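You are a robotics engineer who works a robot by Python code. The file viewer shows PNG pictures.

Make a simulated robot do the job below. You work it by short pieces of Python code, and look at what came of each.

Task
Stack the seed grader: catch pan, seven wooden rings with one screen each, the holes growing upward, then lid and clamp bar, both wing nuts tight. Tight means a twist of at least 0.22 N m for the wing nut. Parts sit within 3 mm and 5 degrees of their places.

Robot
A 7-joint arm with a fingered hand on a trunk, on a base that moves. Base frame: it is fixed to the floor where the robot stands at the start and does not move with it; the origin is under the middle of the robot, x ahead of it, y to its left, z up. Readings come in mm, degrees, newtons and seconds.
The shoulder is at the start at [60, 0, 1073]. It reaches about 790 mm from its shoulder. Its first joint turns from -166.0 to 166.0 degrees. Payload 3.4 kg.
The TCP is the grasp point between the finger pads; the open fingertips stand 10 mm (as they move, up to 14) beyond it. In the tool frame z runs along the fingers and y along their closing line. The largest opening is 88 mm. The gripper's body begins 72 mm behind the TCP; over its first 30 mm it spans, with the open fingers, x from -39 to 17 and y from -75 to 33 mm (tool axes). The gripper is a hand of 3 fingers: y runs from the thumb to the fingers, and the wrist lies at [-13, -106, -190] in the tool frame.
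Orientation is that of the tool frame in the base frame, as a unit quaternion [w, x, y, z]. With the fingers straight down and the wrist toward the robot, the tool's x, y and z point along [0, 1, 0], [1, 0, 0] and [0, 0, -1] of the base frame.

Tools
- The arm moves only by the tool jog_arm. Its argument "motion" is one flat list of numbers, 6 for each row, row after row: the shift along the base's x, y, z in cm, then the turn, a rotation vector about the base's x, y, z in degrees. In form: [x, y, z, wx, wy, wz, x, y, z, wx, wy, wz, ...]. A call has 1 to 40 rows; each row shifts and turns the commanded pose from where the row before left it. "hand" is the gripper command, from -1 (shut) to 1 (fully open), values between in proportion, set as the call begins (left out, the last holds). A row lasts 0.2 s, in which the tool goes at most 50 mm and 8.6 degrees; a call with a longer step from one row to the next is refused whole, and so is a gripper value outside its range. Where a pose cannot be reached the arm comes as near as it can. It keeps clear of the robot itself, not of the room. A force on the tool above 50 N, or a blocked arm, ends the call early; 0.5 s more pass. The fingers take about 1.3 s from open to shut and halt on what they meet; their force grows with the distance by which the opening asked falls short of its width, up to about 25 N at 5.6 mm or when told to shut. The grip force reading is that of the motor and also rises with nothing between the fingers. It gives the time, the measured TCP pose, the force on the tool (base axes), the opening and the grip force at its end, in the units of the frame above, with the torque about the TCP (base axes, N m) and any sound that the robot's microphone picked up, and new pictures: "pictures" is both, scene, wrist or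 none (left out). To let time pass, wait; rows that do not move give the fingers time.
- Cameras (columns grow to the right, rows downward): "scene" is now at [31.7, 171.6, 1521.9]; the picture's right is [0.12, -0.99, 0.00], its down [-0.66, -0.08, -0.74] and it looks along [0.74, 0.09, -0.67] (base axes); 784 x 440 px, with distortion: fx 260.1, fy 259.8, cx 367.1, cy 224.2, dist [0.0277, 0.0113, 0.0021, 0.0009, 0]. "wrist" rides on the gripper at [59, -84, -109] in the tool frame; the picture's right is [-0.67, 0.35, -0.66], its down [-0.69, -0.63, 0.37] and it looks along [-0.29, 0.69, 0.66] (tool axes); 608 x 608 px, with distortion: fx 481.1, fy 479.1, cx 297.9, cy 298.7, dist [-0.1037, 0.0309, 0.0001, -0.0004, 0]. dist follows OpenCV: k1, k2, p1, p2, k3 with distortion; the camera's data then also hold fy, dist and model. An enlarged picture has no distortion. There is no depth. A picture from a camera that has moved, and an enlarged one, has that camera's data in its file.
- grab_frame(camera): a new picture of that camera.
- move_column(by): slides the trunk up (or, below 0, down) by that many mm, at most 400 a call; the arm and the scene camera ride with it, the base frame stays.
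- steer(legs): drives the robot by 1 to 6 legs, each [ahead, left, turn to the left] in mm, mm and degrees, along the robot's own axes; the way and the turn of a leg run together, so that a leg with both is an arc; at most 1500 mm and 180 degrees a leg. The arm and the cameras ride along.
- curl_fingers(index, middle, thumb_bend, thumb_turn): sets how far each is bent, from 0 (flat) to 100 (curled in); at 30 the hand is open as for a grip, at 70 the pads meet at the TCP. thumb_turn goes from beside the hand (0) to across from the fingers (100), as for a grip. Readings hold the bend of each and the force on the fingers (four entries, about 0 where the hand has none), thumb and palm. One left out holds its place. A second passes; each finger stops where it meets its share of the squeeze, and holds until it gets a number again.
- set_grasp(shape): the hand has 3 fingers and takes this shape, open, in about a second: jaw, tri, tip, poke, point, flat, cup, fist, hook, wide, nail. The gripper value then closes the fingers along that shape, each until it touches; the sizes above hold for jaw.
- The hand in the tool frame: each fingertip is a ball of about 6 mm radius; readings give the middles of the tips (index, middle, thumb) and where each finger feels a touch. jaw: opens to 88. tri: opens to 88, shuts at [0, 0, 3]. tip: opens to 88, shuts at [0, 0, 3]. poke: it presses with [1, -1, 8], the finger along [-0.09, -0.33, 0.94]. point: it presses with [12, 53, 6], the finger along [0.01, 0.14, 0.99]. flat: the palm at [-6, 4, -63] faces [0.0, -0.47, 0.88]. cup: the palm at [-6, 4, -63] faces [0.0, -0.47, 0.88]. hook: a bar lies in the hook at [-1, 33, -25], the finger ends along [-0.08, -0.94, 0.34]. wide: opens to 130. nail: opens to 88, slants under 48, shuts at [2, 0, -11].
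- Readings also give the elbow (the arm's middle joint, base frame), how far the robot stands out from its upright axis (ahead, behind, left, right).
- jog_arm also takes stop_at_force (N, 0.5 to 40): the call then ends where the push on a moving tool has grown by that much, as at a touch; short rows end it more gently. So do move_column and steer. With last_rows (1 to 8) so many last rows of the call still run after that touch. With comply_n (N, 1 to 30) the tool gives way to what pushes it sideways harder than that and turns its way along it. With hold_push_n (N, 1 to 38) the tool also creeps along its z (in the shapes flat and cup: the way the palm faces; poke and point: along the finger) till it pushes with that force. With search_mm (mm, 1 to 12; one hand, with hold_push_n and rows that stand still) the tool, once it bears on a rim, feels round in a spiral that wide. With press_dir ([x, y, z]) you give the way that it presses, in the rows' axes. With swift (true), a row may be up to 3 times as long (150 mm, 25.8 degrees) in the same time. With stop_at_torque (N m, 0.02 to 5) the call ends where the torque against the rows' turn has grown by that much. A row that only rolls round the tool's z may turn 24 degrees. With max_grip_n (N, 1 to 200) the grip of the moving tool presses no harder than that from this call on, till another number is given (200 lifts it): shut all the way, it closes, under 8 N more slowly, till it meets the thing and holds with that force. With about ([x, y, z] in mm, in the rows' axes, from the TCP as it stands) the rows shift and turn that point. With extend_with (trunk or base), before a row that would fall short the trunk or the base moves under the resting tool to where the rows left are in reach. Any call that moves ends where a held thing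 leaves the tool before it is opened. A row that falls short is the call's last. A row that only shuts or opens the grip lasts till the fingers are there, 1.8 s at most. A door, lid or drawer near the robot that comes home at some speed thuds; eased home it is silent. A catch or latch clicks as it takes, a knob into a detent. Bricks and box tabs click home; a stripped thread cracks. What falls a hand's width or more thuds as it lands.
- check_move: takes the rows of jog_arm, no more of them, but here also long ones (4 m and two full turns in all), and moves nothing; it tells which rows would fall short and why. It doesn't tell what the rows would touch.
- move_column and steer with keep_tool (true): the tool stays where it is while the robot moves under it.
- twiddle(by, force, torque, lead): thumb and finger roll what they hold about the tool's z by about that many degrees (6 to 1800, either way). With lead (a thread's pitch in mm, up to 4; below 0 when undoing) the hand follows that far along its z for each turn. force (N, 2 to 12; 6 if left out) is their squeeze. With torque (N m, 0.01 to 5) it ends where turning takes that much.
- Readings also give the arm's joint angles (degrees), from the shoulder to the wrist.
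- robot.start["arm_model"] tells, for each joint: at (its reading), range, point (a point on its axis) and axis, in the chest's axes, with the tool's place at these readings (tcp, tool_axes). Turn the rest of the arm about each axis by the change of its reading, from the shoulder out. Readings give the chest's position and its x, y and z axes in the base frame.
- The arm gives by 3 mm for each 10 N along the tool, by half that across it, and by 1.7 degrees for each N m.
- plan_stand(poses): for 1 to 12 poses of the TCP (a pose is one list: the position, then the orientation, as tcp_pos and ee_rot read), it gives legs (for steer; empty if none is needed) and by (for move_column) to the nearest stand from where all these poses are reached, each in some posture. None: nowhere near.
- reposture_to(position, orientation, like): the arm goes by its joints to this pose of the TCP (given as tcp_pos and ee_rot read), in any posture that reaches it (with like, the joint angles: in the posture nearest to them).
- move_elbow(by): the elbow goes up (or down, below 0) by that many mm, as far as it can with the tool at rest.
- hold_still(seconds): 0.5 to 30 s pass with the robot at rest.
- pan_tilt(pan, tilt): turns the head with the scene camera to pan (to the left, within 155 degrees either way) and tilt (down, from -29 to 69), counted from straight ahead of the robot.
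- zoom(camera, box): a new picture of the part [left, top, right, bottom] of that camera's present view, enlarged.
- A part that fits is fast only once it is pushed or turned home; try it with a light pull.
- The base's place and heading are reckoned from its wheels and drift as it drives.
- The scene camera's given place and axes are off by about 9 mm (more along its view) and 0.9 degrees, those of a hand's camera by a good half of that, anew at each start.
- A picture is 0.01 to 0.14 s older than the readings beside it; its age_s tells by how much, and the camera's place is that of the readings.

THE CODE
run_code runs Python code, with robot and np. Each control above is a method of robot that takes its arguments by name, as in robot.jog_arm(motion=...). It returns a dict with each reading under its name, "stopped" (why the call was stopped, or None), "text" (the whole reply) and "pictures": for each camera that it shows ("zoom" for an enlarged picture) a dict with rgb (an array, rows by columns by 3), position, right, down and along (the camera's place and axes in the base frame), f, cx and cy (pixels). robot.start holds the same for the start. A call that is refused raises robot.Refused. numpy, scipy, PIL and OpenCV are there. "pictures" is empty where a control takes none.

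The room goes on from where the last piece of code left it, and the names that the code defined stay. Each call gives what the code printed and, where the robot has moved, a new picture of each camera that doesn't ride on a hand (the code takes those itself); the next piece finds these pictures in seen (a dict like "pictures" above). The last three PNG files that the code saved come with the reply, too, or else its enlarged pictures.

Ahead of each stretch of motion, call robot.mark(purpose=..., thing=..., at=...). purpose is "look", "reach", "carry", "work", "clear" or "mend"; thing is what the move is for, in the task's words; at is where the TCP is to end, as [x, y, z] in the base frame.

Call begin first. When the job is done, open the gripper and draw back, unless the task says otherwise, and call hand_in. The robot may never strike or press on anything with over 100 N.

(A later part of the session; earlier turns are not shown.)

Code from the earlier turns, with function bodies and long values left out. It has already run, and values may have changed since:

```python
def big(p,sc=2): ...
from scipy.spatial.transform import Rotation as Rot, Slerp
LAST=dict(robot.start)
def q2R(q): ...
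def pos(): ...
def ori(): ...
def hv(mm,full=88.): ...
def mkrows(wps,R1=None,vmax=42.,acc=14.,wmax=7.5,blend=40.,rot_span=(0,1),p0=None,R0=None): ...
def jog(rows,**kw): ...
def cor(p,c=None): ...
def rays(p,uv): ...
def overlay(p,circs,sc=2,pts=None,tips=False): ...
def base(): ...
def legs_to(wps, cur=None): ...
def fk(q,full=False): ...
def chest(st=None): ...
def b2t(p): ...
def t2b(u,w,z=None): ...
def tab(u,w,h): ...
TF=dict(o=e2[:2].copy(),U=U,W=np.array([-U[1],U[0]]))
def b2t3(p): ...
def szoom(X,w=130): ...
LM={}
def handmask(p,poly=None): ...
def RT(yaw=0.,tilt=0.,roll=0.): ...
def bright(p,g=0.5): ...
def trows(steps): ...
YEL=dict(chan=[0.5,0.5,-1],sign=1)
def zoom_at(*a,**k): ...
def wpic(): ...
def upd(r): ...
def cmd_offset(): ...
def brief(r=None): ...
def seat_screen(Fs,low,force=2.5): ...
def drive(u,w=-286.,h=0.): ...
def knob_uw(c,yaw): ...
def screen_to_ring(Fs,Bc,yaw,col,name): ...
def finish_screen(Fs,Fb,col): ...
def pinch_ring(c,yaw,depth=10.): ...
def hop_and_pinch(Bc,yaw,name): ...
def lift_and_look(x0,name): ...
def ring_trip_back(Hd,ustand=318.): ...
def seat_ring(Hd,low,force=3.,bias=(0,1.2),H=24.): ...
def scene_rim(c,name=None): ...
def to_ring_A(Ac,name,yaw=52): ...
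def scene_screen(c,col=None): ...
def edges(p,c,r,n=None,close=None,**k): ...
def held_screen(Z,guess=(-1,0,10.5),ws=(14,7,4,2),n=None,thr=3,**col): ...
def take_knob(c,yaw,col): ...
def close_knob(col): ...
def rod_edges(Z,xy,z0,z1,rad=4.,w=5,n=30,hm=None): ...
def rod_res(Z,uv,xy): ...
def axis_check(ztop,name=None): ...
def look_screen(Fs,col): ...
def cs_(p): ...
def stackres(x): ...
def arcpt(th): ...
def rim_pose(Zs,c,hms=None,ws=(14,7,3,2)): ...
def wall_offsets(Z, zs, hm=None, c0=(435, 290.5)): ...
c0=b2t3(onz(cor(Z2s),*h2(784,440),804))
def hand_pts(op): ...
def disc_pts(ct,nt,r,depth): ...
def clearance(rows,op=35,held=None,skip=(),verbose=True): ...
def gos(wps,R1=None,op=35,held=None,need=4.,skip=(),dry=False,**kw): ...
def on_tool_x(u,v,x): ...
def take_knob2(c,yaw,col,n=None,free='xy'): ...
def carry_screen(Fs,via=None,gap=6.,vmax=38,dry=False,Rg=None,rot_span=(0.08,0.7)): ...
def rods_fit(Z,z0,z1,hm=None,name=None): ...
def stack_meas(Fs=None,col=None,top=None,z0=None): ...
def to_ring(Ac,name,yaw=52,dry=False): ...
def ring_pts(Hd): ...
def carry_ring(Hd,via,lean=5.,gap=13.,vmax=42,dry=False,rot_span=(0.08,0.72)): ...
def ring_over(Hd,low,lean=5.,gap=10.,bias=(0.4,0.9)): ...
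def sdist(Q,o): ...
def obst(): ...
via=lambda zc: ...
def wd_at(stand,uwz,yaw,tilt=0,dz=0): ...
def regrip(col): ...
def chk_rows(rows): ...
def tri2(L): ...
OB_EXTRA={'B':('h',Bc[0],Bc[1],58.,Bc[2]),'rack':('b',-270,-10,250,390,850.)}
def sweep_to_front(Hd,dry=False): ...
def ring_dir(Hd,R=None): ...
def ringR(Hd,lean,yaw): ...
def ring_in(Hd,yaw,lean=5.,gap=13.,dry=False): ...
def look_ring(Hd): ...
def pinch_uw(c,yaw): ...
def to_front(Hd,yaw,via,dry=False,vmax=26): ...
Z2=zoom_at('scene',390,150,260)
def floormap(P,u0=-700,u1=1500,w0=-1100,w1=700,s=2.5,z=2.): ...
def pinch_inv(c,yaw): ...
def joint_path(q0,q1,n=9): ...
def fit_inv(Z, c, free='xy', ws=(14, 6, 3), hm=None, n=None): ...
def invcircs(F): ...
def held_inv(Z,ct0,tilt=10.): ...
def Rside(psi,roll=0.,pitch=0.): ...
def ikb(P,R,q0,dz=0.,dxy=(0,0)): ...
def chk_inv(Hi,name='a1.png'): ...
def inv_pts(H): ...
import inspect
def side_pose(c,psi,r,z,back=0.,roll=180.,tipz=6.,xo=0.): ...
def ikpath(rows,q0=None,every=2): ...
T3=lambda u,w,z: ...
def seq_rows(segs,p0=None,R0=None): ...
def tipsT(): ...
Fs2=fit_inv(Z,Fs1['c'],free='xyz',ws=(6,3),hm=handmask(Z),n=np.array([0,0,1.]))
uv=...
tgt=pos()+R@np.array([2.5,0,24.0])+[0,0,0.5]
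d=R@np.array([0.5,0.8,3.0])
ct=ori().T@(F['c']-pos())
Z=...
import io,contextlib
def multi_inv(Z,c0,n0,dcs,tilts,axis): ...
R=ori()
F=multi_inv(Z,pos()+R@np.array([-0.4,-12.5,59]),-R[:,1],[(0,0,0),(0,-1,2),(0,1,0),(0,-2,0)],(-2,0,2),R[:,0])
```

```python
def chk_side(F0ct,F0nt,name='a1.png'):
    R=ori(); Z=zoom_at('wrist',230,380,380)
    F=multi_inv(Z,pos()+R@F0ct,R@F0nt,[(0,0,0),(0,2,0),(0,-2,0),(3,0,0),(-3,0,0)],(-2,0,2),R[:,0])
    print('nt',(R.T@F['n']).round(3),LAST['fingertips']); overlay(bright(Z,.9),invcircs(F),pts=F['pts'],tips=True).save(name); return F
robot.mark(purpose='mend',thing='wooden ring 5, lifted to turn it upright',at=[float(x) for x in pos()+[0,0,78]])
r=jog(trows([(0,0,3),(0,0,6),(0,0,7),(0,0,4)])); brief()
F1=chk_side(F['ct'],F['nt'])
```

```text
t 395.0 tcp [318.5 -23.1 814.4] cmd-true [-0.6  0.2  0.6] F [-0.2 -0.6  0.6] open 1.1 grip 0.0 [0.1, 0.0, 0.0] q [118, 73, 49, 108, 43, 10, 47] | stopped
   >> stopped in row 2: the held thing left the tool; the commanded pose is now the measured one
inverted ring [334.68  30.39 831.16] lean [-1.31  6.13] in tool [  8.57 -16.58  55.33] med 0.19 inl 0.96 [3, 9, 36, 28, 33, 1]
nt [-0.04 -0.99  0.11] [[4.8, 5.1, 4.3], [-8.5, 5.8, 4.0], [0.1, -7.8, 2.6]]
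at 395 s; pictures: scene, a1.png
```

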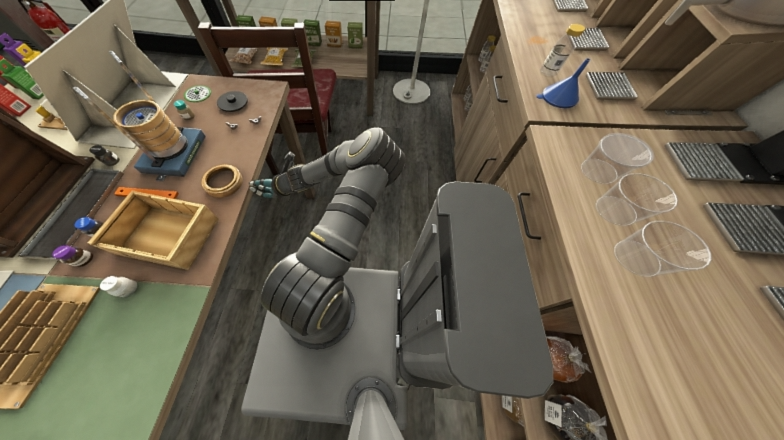

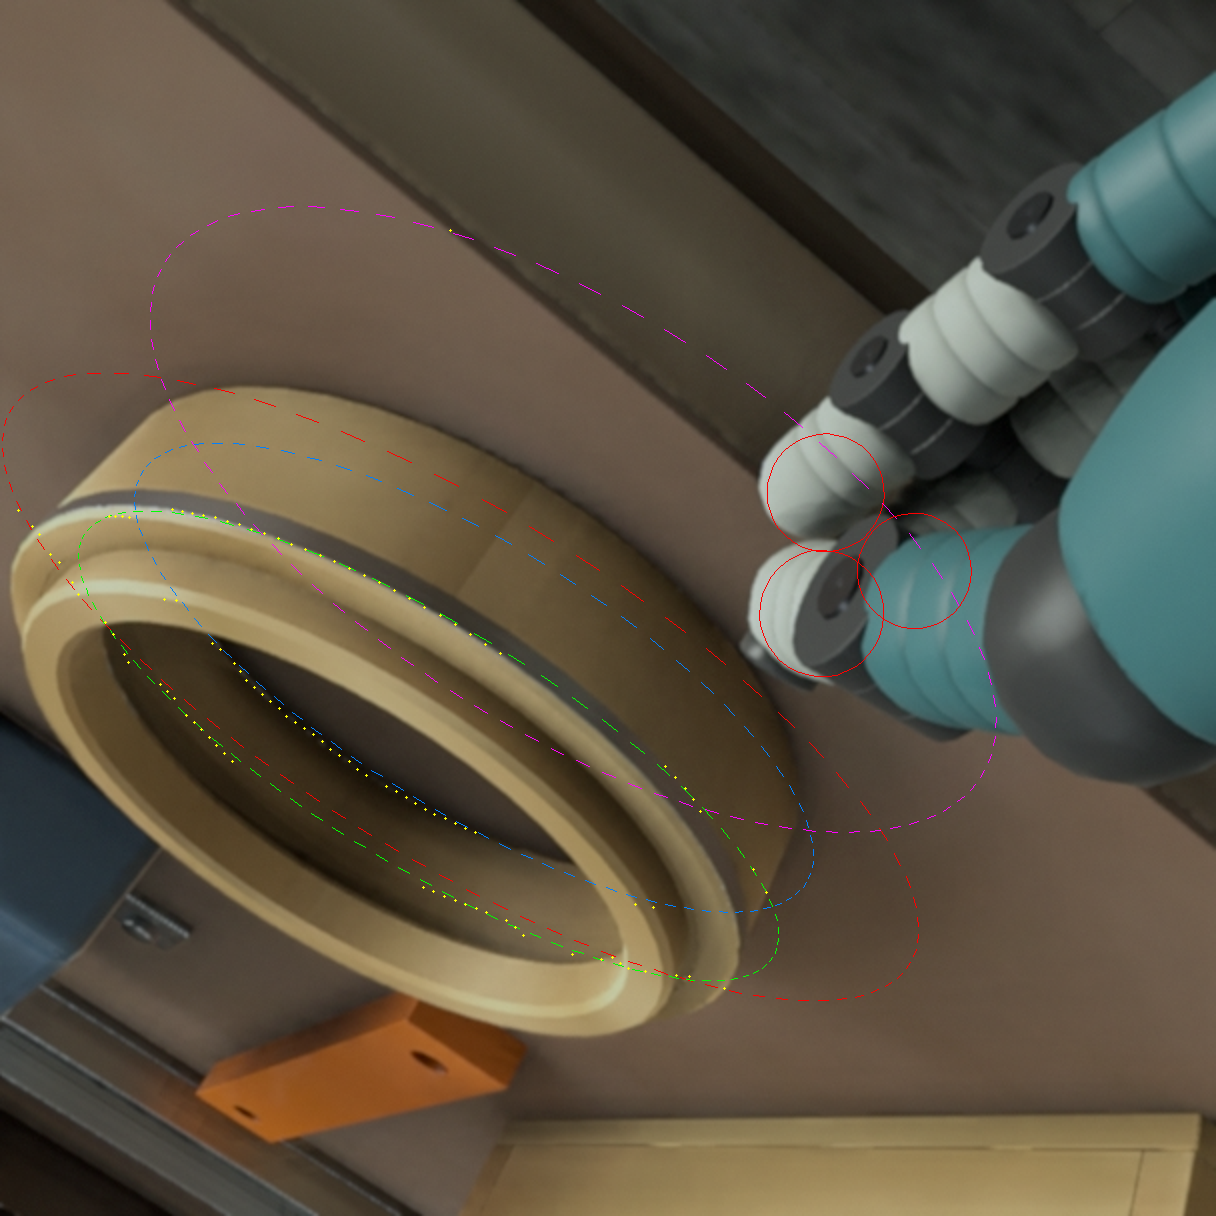

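```python
R=ori(); Z=zoom_at('wrist',200,400,380)
best=None
for du in (-12,-6,0,6):
    for dw in (66,72,78,84):
        with contextlib.redirect_stdout(io.StringIO()):
            try: H=fit_inv(Z,np.r_[t2b(325+du,dw),825.2],free='xy',ws=(14,8,4),hm=handmask(Z),n=np.array([0,0,1.]))
            except Exception: continue
        sc=len(H['pts'])*H['inl']
        if best is None or sc>best[0]: best=(sc,H)
Fr=fit_inv(Z,best[1]['c'],free='xyz',ws=(4,3),hm=handmask(Z),n=np.array([0,0,1.]))
overlay(bright(Z,.9),invcircs(Fr),pts=Fr['pts'],tips=True).save('a1.png')
Wp=wpic(); overlay(bright(Wp,.7),[(np.r_[t2b(235,-68),12.],50.3)],tips=True).save('a2.png')
print(LM.keys())
```

```text
inverted ring [331.47  80.37 825.25] lean [0. 0.] in tool [ -1.57 -10.46 104.35] med 0.12 inl 0.98 [8, 5, 64, 36, 65, 62]
dict_keys(['fennel', 'oregano', 'turmeric', 'salt', 'k1', 's7', 's5', 'pepper', 'boxc', 'basec', 'sheetc', 'nut2'])
at 395 s; pictures: a1.png, a2.png
```

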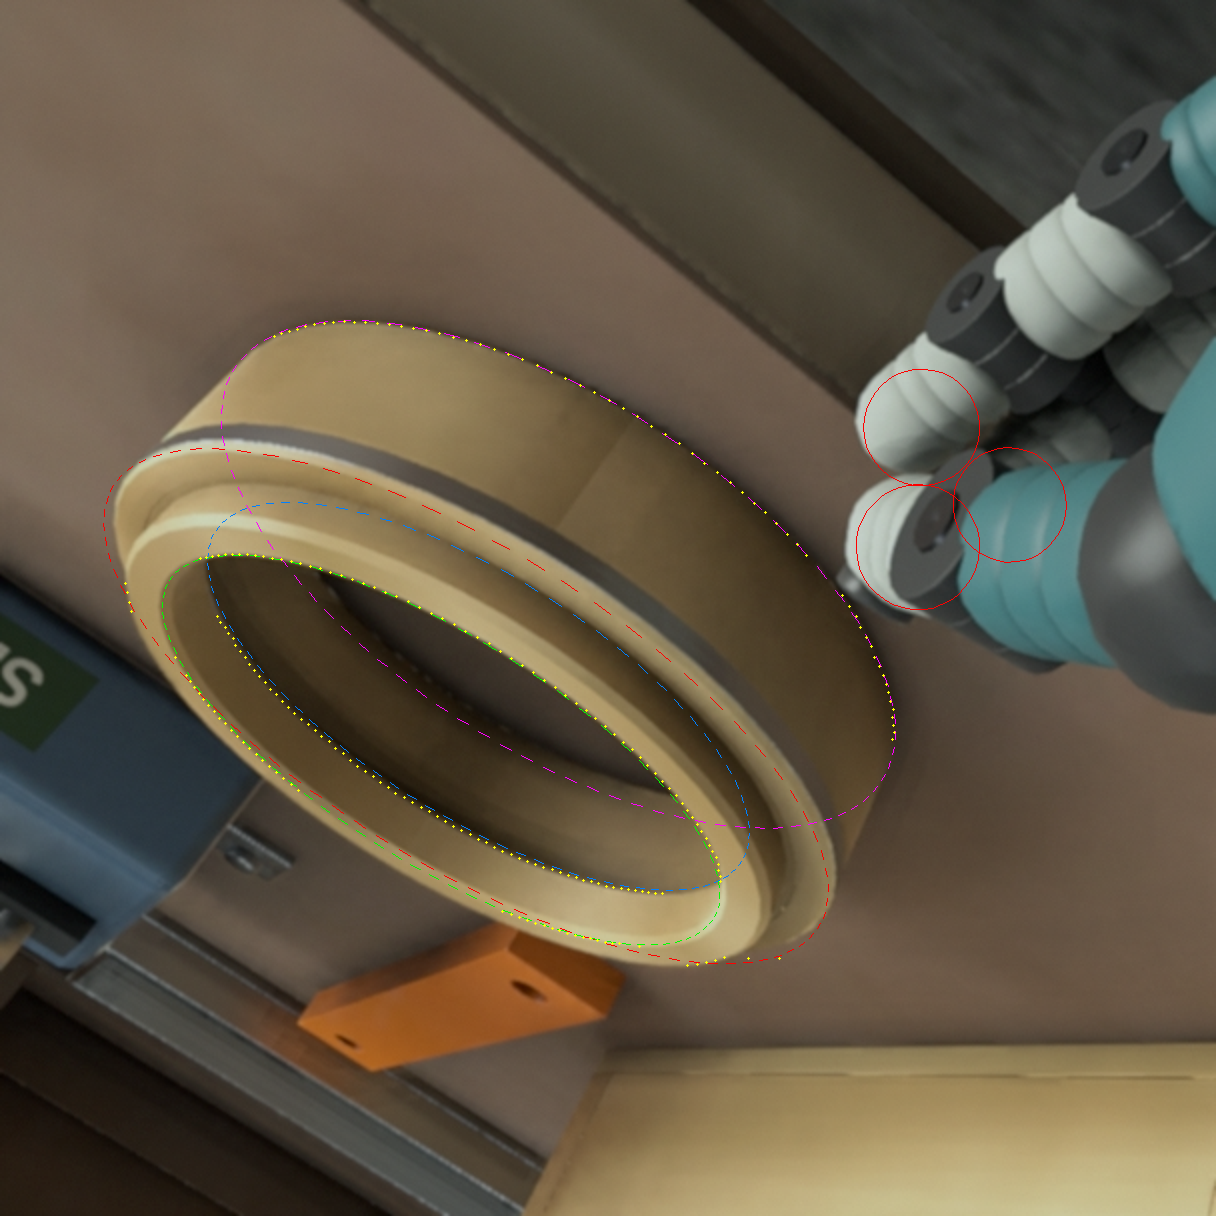

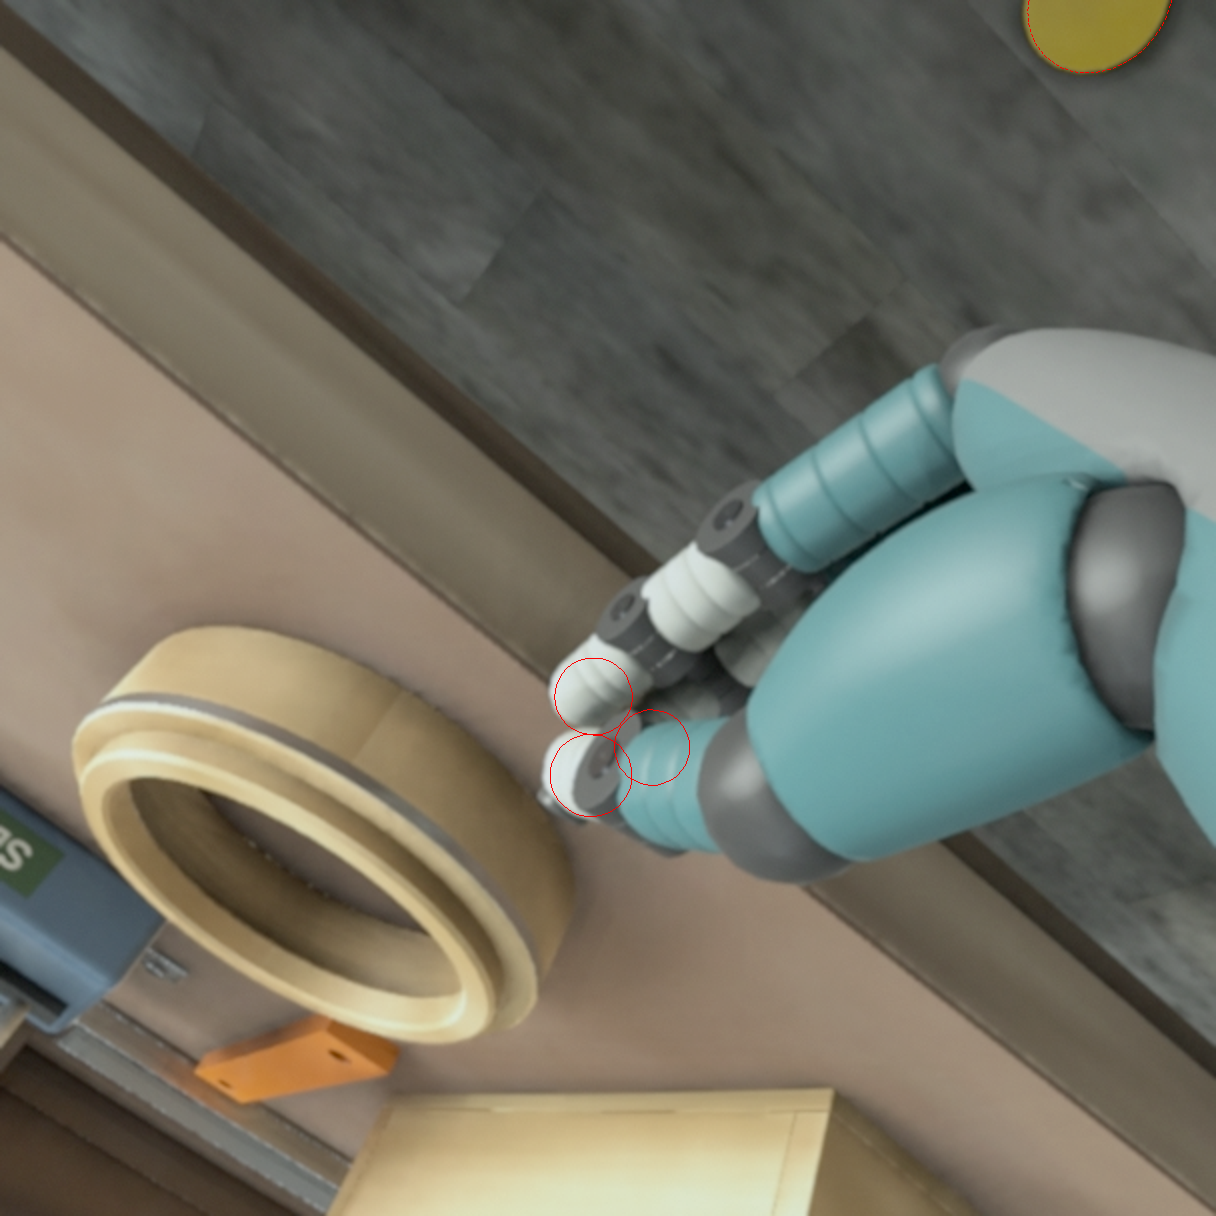

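```python
OB_EXTRA['ring5']=('h',330.5,81.,58.,829.5)
b0=b2t(base()); print(b0, b2t3(chest()[0]))
def ikS(P,R,q0,stand,cz):
    c,Rc=chest(); dxy=np.array(stand)-b2t(base())[:2]; dz=cz-c[2]
    q,e,m=ikb(P,R,q0,dz,dxy); c2=c+np.r_[dxy[0]*TF['U']+dxy[1]*TF['W'],dz]
    p,RR,pts,axs=fk(q,True); return q,e,m,b2t3(c2+Rc@pts[5]),b2t3(c2+Rc@pts[3]),np.linalg.norm(pts[5]-pts[1])
for stand in ((90,-500),(150,-520),(100,-470),(30,-470)):
    print('STAND',stand)
    for yaw in (-30,-60,-90,-120,-150):
        q,e,m,wr,el,d=ikS(T3(235,-68,8),RT(yaw),[20,90,0,80,0,-10,0],stand,530)
        print(' floor yaw',yaw,q.round().astype(int).tolist(),'e %.1f m %.0f'%(e,m),'wrist',wr.round(),'elbow',el.round(),'d %.0f'%d)
        q,e,m,wr,el,d=ikS(T3(480,20,812),RT(yaw),[50,50,0,100,0,-10,0],stand,1030)
        print('    table     ',q.round().astype(int).tolist(),'e %.1f m %.0f'%(e,m),'wrist',wr.round(),'elbow',el.round(),'d %.0f'%d)
    for roll,q0 in((180,[110,70,40,108,43,10,47]),(90,[110,72,37,121,135,68,-119]),(0,[101,111,38,58,74,95,-162])):
        q,e,m,wr,el,d=ikS(T3(478,-18,812 if roll!=90 else 880),Rside(-10,roll),q0,stand,1030)
        print(' side',roll,q.round().astype(int).tolist(),'e %.1f m %.0f'%(e,m),'wrist',wr.round(),'elbow',el.round(),'d %.0f'%d)
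```

```text
[ -59.82 -380.61] [ -61.68 -382.29 1075.  ]
STAND (90, -500)
 floor yaw -30 [18, 87, -2, 93, 9, -37, 3] e 0.0 m 31 wrist [ 193. -166.  198.] elbow [ 172. -193.  508.] d 444
    table      [55, 56, 18, 72, -11, 19, -11] e 0.0 m 62 wrist [ 438.  -78. 1002.] elbow [ 275. -299. 1150.] d 504
 floor yaw -60 [-1, 89, -11, 89, 55, -26, 7] e 0.0 m 29 wrist [ 150. -132.  198.] elbow [  90. -180.  501.] d 458
    table      [19, 58, -30, 73, 19, 21, 16] e 0.0 m 60 wrist [ 395.  -44. 1002.] elbow [ 182. -223. 1144.] d 502
 floor yaw -90 [-30, 105, -42, 76, 29, 21, 95] e 0.0 m 13 wrist [129. -81. 198.] elbow [ -16. -219.  438.] d 492
    table      [6, 76, -59, 59, 31, 45, 50] e 0.0 m 42 wrist [ 374.    7. 1002.] elbow [ 143. -188. 1078.] d 532
 floor yaw -120 [-18, 106, -39, 58, 19, 47, 122] e 0.0 m 12 wrist [137. -26. 198.] elbow [  34. -203.  434.] d 534
    table      [24, 90, -69, 12, 32, 82, 89] e 5.2 m 10 wrist [ 378.   55. 1002.] elbow [ 224. -216. 1016.] d 575
 floor yaw -150 [0, 115, -39, 25, 23, 74, 144] e 0.0 m 3 wrist [171.  17. 198.] elbow [ 109. -217.  395.] d 572
    table      [20, 90, -76, 20, 42, 92, 110] e 45.0 m 18 wrist [ 383.   52. 1007.] elbow [ 211. -208. 1023.] d 574
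 side 180 [95, 69, 51, 97, 53, 4, 56] e 0.0 m 49 wrist [ 433. -203.  918.] elbow [ 342. -437. 1103.] d 433
 side 90 [97, 83, 56, 108, 156, 63, -141] e 0.0 m 8 wrist [ 341. -186.  867.] elbow [ 352. -444. 1044.] d 393
 side 0 [77, 104, 33, 52, 103, 91, -167] e 0.0 m 5 wrist [ 457. -207.  706.] elbow [ 324. -365.  941.] d 544
STAND (150, -520)
 floor yaw -30 [5, 87, -3, 92, 21, -35, 5] e 0.0 m 31 wrist [ 193. -166.  198.] elbow [ 173. -201.  508.] d 447
    table      [43, 49, 9, 81, -4, 13, -6] e 0.0 m 66 wrist [ 438.  -78. 1002.] elbow [ 296. -297. 1174.] d 480
 floor yaw -60 [-14, 90, -14, 85, 76, -23, -2] e 0.0 m 28 wrist [ 150. -132.  198.] elbow [  94. -207.  496.] d 468
    table      [5, 57, -38, 79, 24, 21, 20] e 0.0 m 61 wrist [ 395.  -44. 1002.] elbow [ 192. -231. 1149.] d 485
 floor yaw -90 [-36, 105, -41, 71, 23, 29, 106] e 0.0 m 13 wrist [129. -81. 198.] elbow [  24. -249.  439.] d 506
    table      [-5, 76, -63, 64, 34, 47, 54] e 0.0 m 42 wrist [ 374.    7. 1002.] elbow [ 156. -203. 1079.] d 520
 floor yaw -120 [-22, 108, -38, 49, 19, 55, 128] e 0.0 m 10 wrist [137. -26. 198.] elbow [  78. -231.  426.] d 548
    table      [12, 88, -68, 23, 32, 82, 91] e 0.0 m 21 wrist [ 382.   62. 1002.] elbow [ 236. -213. 1026.] d 573
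 floor yaw -150 [-2, 118, -44, 11, 28, 82, 151] e 30.6 m 0 wrist [170.  24. 223.] elbow [ 163. -242.  386.] d 575
    table      [23, 92, -75, 5, 44, 101, 119] e 37.4 m 3 wrist [ 392.   58. 1008.] elbow [ 279. -233. 1015.] d 573
 side 180 [100, 78, 63, 106, 45, -13, 56] e 0.0 m 40 wrist [ 433. -203.  918.] elbow [ 409. -476. 1067.] d 400
 side 90 [93, 87, 59, 114, 159, 72, -149] e 0.0 m 5 wrist [ 341. -186.  867.] elbow [ 412. -446. 1027.] d 372
 side 0 [65, 95, 18, 67, 123, 102, -172] e 10.0 m 0 wrist [ 458. -207.  706.] elbow [ 377. -341.  977.] d 514
STAND (100, -470)
 floor yaw -30 [19, 87, -2, 99, 8, -43, 4] e 0.0 m 31 wrist [ 193. -166.  198.] elbow [ 185. -164.  510.] d 424
    table      [60, 50, 21, 82, -13, 14, -10] e 0.0 m 65 wrist [ 438.  -78. 1002.] elbow [ 285. -291. 1172.] d 476
 floor yaw -60 [2, 88, -7, 95, 49, -33, 11] e 0.0 m 30 wrist [ 150. -132.  198.] elbow [ 110. -150.  507.] d 437
    table      [19, 51, -29, 84, 19, 15, 13] e 0.0 m 63 wrist [ 395.  -44. 1002.] elbow [ 186. -206. 1169.] d 472
 floor yaw -90 [0, 89, -5, 85, 101, -32, -12] e 0.0 m 29 wrist [129. -81. 198.] elbow [ 101. -150.  501.] d 470
    table      [0, 71, -60, 73, 34, 39, 45] e 0.0 m 47 wrist [ 374.    7. 1002.] elbow [ 128. -159. 1098.] d 501
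 floor yaw -120 [-25, 104, -39, 69, 26, 41, 119] e 0.0 m 14 wrist [137. -26. 198.] elbow [  16. -178.  442.] d 510
    table      [8, 83, -68, 47, 32, 69, 80] e 0.0 m 35 wrist [ 382.   62. 1002.] elbow [ 165. -157. 1049.] d 552
 floor yaw -150 [-11, 108, -39, 50, 29, 63, 139] e 0.0 m 10 wrist [171.  17. 198.] elbow [  73. -171.  426.] d 547
    table      [29, 92, -74, 5, 41, 99, 114] e 23.1 m 3 wrist [ 398.   78. 1005.] elbow [ 254. -200. 1013.] d 573
 side 180 [103, 70, 54, 104, 51, 1, 53] e 0.0 m 43 wrist [ 433. -203.  918.] elbow [ 350. -442. 1102.] d 409
 side 90 [101, 80, 54, 115, 155, 66, -139] e 0.0 m 9 wrist [ 341. -186.  867.] elbow [ 360. -434. 1057.] d 368
 side 0 [86, 103, 37, 62, 94, 90, -171] e 0.0 m 1 wrist [ 457. -207.  706.] elbow [ 345. -372.  947.] d 524
STAND (30, -470)
 floor yaw -30 [32, 87, -1, 93, -4, -37, 2] e 0.0 m 31 wrist [ 193. -166.  198.] elbow [ 170. -190.  508.] d 444
    table      [65, 63, 27, 61, -16, 26, -17] e 0.0 m 55 wrist [ 438.  -78. 1002.] elbow [ 246. -294. 1121.] d 528
 floor yaw -60 [14, 88, -9, 91, 37, -31, 11] e 0.0 m 30 wrist [ 150. -132.  198.] elbow [  95. -158.  504.] d 451
    table      [33, 59, -21, 65, 12, 22, 12] e 0.0 m 59 wrist [ 395.  -44. 1002.] elbow [ 171. -216. 1135.] d 519
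 floor yaw -90 [8, 90, -9, 81, 96, -28, -16] e 0.0 m 28 wrist [129. -81. 198.] elbow [  71. -154.  496.] d 479
    table      [17, 76, -54, 52, 28, 43, 46] e 0.0 m 42 wrist [ 374.    7. 1002.] elbow [ 130. -173. 1076.] d 543
 floor yaw -120 [-13, 105, -40, 65, 20, 39, 115] e 0.0 m 13 wrist [137. -26. 198.] elbow [  -4. -167.  438.] d 520
    table      [28, 89, -69, 19, 33, 75, 82] e 11.7 m 17 wrist [ 372.   49. 1001.] elbow [ 177. -194. 1021.] d 575
 floor yaw -150 [2, 110, -38, 40, 21, 64, 136] e 0.0 m 8 wrist [171.  17. 198.] elbow [  58. -177.  415.] d 561
    table      [30, 91, -74, 13, 39, 89, 108] e 48.6 m 11 wrist [ 373.   49. 1005.] elbow [ 189. -203. 1018.] d 575
 side 180 [90, 65, 38, 85, 51, 19, 64] e 0.0 m 53 wrist [ 433. -203.  918.] elbow [ 277. -390. 1114.] d 468
 side 90 [100, 79, 53, 101, 151, 55, -131] e 0.0 m 13 wrist [ 341. -186.  867.] elbow [ 290. -429. 1058.] d 417
 side 0 [72, 116, 34, 19, 102, 89, -146] e 0.0 m 2 wrist [ 457. -207.  706.] elbow [ 234. -323.  891.] d 575
at 395 s; pictures: none, as the robot has not moved
```

```python
robot.mark(purpose='mend',thing='4 mm screen on the floor',at=[float(x) for x in T3(235,-68,9)])
L=legs_to([tab(-45,-440,0),tab(90,-490,0)]); r=upd(robot.steer(legs=L)); print(L); brief()
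print(b2t(base()),LAST['stands out'],LAST['trunk travel left (down, up)'])
assert not r['stopped'] and b2t3(pos())[1]<-100
r=upd(robot.move_column(by=-400)); brief()
r=upd(robot.move_column(by=-140)); brief(); print(LAST['trunk travel left (down, up)'],LAST['chest position'])
Wp=wpic(); overlay(bright(Wp,.7),[(np.r_[t2b(235,-68),12.],50.3)],tips=True).save('a2.png')
```

```text
[[-59.4, -14.6, -0.37], [-50.0, -135.0, 0.0]]
t 397.2 tcp [ 469.1 -136.8  813.2] cmd-true [1.6 0.8 1.5] F [ 1.   1.2 -0.6] open 0.1 grip 18.1 [0.0, 0.0, 0.0] q [118, 73, 49, 108, 43, 10, 47] 
[  88.15 -491.08] [369.0, 259.0, 270.0, 441.0] [-550.0, 40.0]
t 402.8 tcp [ 470.5 -136.2  414.8] cmd-true [ 0.2  0.3 -0. ] F [ 1.1 -0.5 -0.5] open 0.1 grip 17.9 [0.0, 0.0, 0.0] q [118, 73, 49, 108, 43, 10, 47] 
t 405.0 tcp [ 469.2 -135.3  274.4] cmd-true [ 1.4 -0.6  0.3] F [-0.8 -0.1 -0.5] open 0.1 grip 18.0 [0.0, 0.1, 0.1] q [118, 74, 49, 108, 43, 10, 47] 
[-10.0, 580.0] [1547.3, -1106.1, 538.0]
at 405 s; pictures: scene, a2.png
```

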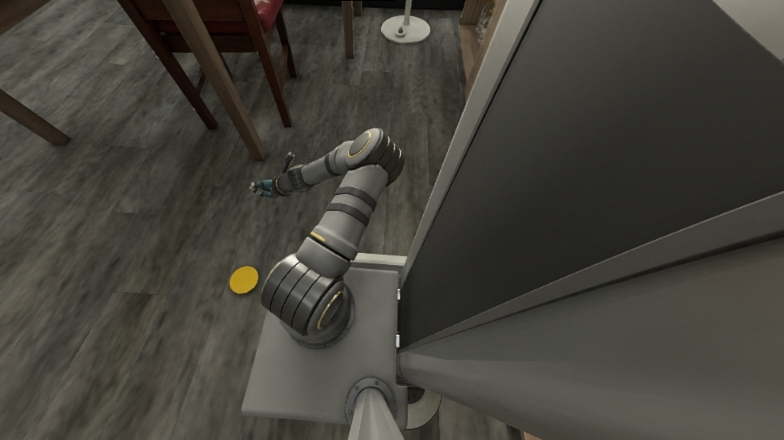

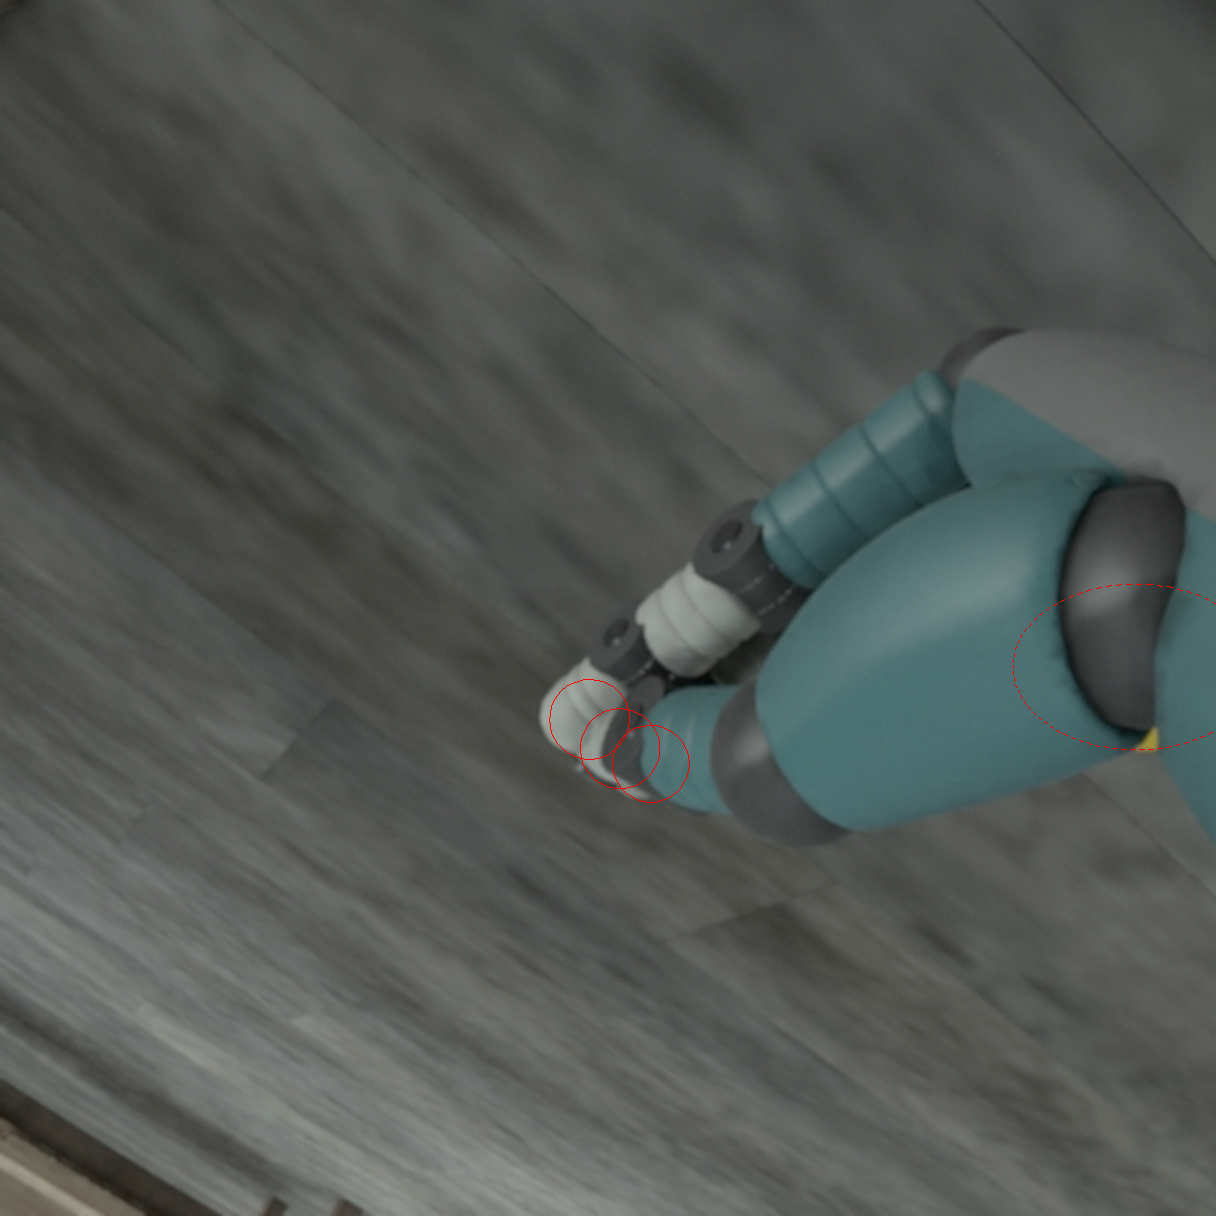

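```python
print(LAST['fingertips'],LAST['bend'])
print(YEL)
Zs=szoom(T3(235,-68,12),80); overlay(Zs,[(T3(235,-68,12),50.3)],sc=1).save('a1.png')
OB_SAVE=dict(OB_EXTRA)
P=T3(233,-72,70)
rows=mkrows([T3(330,-90,190),P],RT(-40),p0=pos()+cmd_offset(),wmax=8.,rot_span=(0,0.9),blend=100); print(len(rows),chk_rows(rows)); ikpath(rows)
```

```text
[[4.7, -0.6, 2.2], [-8.8, 2.2, 2.9], [-1.7, -1.3, 1.3]] [71.0, 71.0, 72.0, 100.0]
{'chan': [0.5, 0.5, -1], 'sign': 1}
25 every row is in reach
fingertips at the last pose, as now bent (base frame): [[1361.0, -702.0, 68.0], [1375.0, -698.0, 67.0], [1368.0, -702.0, 69.0]]
0 [ 468. -135.  273.] [117, 73, 48, 108, 47, 10, 41] err 0.0 wrist [ 429. -321.  379.] elbow [ 327. -524.  594.]
2 [ 450. -129.  263.] [113, 71, 45, 109, 52, 11, 27] err 0.0 wrist [ 423. -313.  375.] elbow [ 331. -509.  601.]
4 [ 426. -122.  248.] [110, 70, 44, 110, 54, 8, 13] err 0.0 wrist [ 412. -300.  372.] elbow [ 334. -495.  603.]
6 [ 403. -114.  234.] [107, 71, 44, 111, 50, 2, 2] err 0.0 wrist [ 398. -283.  370.] elbow [ 337. -485.  601.]
8 [ 379. -106.  219.] [104, 71, 45, 112, 42, -4, -3] err 0.0 wrist [ 380. -265.  368.] elbow [ 340. -472.  598.]
10 [356. -99. 202.] [99, 71, 43, 114, 32, -10, -4] err 0.0 wrist [ 358. -245.  364.] elbow [ 343. -450.  600.]
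12 [334. -93. 185.] [91, 69, 40, 115, 24, -16, -5] err 0.0 wrist [ 332. -225.  358.] elbow [ 342. -416.  605.]
14 [313. -88. 165.] [81, 68, 35, 116, 19, -23, -6] err 0.0 wrist [ 303. -207.  347.] elbow [ 334. -374.  609.]
16 [294. -83. 145.] [69, 68, 29, 115, 17, -29, -10] err 0.0 wrist [ 271. -190.  333.] elbow [ 319. -327.  609.]
18 [275. -80. 123.] [57, 69, 24, 114, 18, -36, -15] err 0.0 wrist [ 238. -177.  314.] elbow [ 295. -282.  602.]
20 [257. -77. 100.] [44, 72, 18, 112, 21, -42, -22] err 0.0 wrist [ 203. -167.  291.] elbow [ 261. -240.  589.]
22 [240. -73.  79.] [38, 76, 16, 108, 22, -44, -21] err 0.0 wrist [ 182. -163.  269.] elbow [ 242. -220.  570.]
24 [233. -72.  70.] [34, 77, 14, 107, 23, -44, -19] err 0.0 wrist [ 175. -161.  260.] elbow [ 230. -211.  563.]
at 405 s; pictures: scene, a1.png
```

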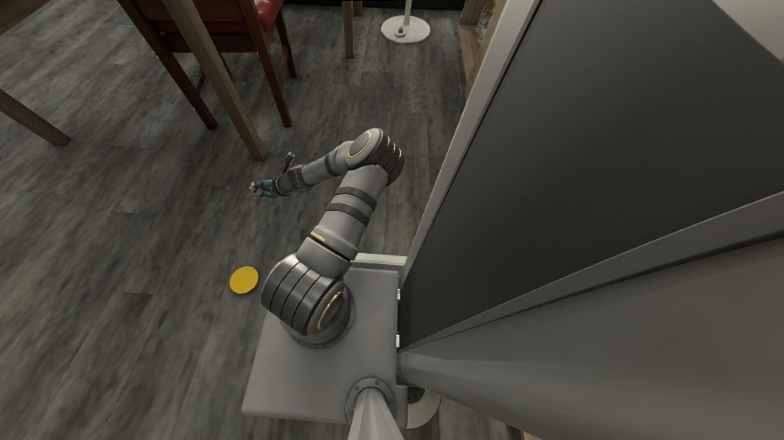

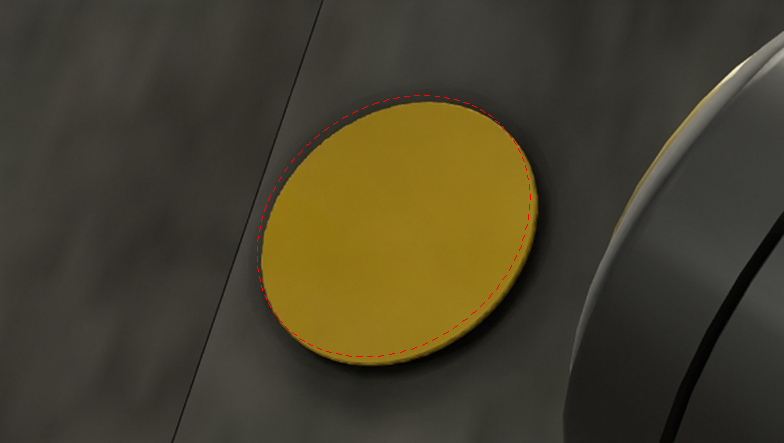

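```python
r=jog(rows,hand=hv(118,130)); brief(); print(LAST['fingertips'],LAST['bend'])
Wp=wpic(); overlay(bright(Wp,.8),[(T3(235,-68,12),50.3)],tips=True).save('a2.png')
Zs=szoom(T3(235,-68,40),130); overlay(Zs,[(T3(235,-68,12),50.3)],sc=1).save('a1.png')
```

```text
t 410.5 tcp [233.1 -73.7  69.2] cmd-true [-0.1  1.4  0.7] F [ 0.5  0.9 -0.6] open 117.7 grip 0.2 [0.0, 0.2, 0.0] q [34, 78, 14, 107, 22, -45, -18] 
[[5.8, 65.1, -7.3], [-9.2, 65.2, -5.8], [0.0, -64.1, -8.5]] [19.0, 20.0, 0.0, 100.0]
at 411 s; pictures: scene, a2.png, a1.png
```

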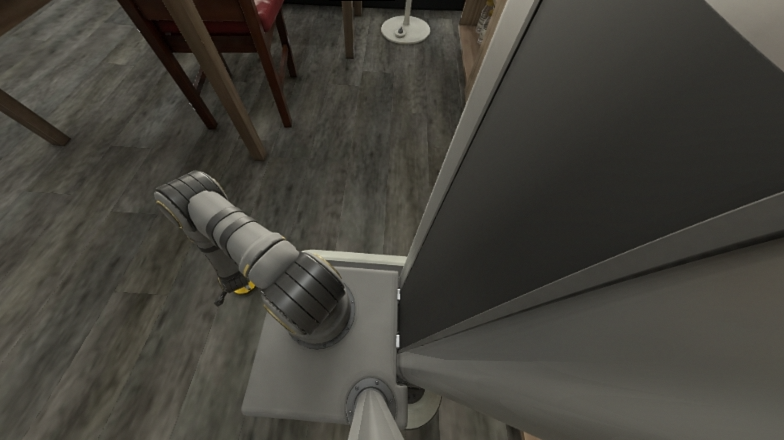

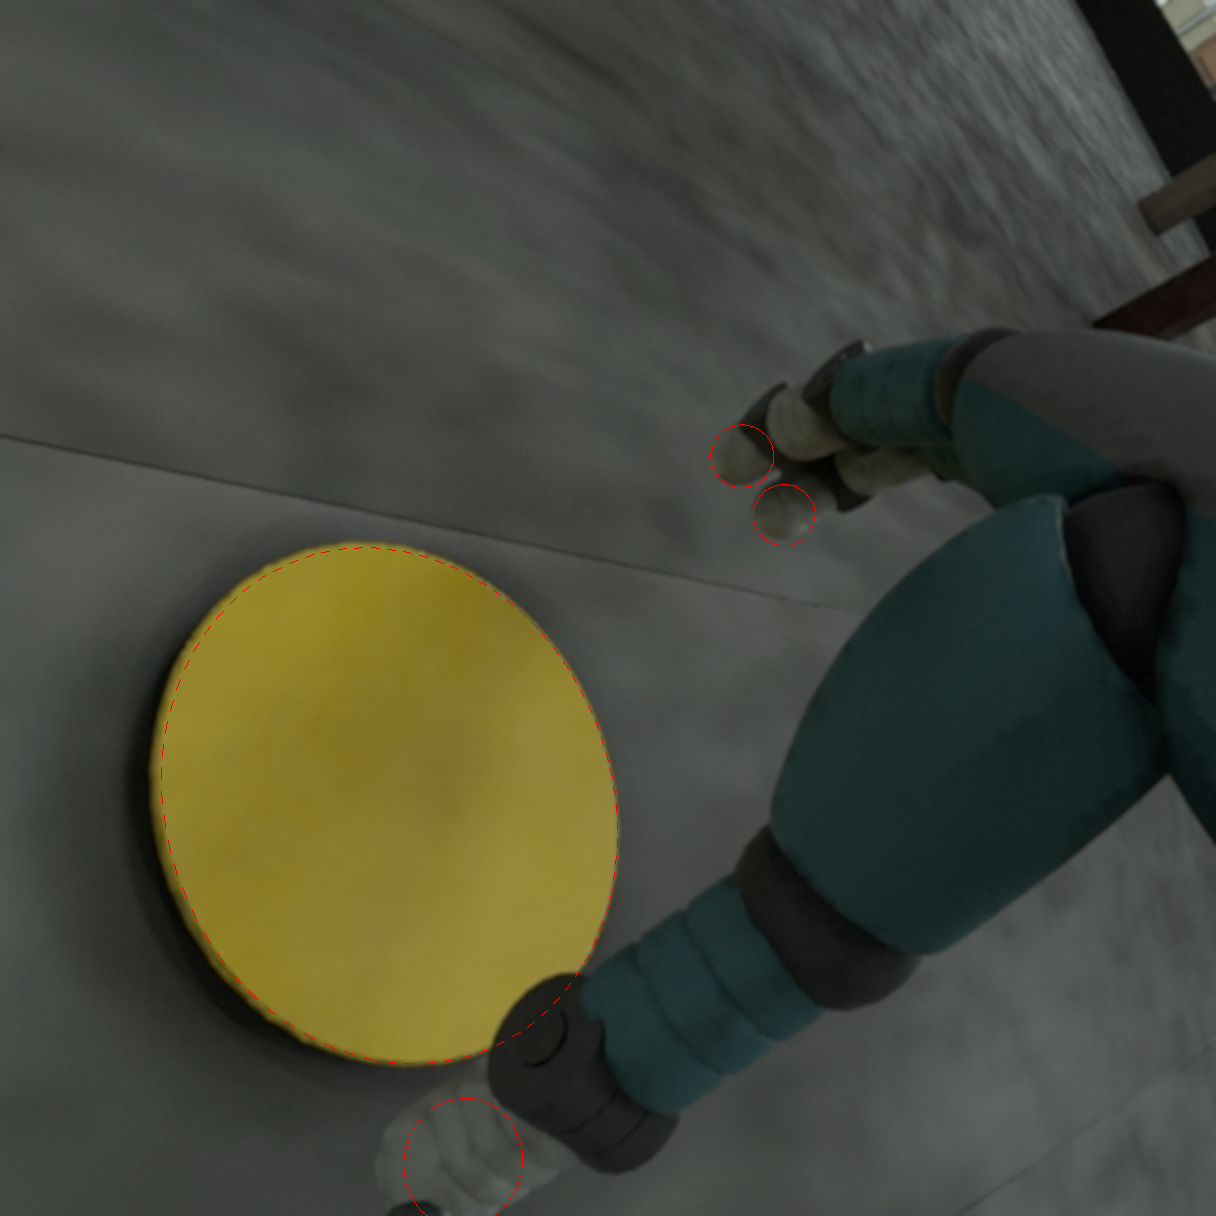

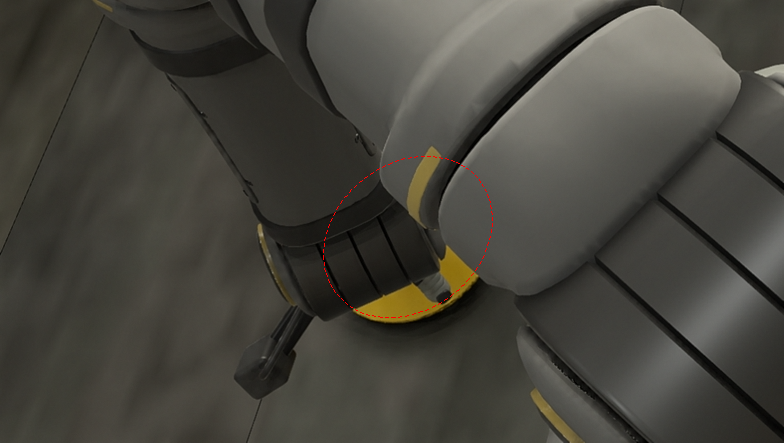

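```python
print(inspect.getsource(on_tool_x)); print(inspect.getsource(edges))
for uv,x in (((545/2,1040/2),8.),((440/2,1160/2),0.),((845/2,945/2),6.)):
    print(uv,on_tool_x(Wp,np.array([uv]),x))
Z=zoom_at('wrist',195,400,330); Zf=Z
c0=T3(235,-68,12.5)
uv=edges(Z,c0,50.3,None,w=14,**YEL)
overlay(bright(Z,.9),[(c0,50.3)],pts=uv,tips=True).save('a1.png')
Z2=zoom_at('wrist',100,440,100); big(bright(Z2,.7),2).save('a2.png')
```

```text
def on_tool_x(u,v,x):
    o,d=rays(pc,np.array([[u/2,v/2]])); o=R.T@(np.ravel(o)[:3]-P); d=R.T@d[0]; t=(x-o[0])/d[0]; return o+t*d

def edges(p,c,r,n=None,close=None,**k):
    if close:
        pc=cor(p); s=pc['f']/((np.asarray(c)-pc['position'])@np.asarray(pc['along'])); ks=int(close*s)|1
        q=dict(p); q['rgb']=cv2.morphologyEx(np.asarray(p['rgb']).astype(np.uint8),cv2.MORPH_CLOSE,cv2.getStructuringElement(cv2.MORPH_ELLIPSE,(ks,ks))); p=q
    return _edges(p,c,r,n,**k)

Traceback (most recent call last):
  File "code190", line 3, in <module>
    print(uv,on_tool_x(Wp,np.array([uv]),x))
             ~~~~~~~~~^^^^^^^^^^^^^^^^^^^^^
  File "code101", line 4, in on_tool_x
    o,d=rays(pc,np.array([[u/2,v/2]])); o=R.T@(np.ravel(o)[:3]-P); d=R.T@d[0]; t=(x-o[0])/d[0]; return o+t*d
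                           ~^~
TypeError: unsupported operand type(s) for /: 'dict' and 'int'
at 411 s; pictures: none, as the robot has not moved
```

```python
def tool_plane(p,uv,x,ax=0):
    P,R=np.array(p['st']['tcp_pos']),q2R(p['st']['ee_rot'])
    o,d=rays(cor(p),np.array([uv],float)); o=R.T@(np.ravel(o)[:3]-P); d=R.T@d[0]; t=(x-o[ax])/d[ax]; return o+t*d
for uv,x in (((545/2,1040/2),8.),((440/2,1160/2),0.),((845/2,945/2),5.)):
    print(uv,tool_plane(Wp,uv,x))
Z=zoom_at('wrist',195,400,330); Zf=Z
c0=T3(235,-68,12.5)
uv=edges(Z,c0,50.3,None,w=14,**YEL)
overlay(bright(Z,.9),[(c0,50.3)],pts=uv,tips=True).save('a1.png')
Z2=zoom_at('wrist',100,440,100); big(bright(Z2,.7),2).save('a2.png')
```

```text
(272.5, 520.0) [  8.   -55.99 -25.68]
(220.0, 580.0) [  0.   -64.17  -4.17]
(422.5, 472.5) [  5.   -47.9  -54.91]
at 411 s; pictures: a1.png, a2.png
```

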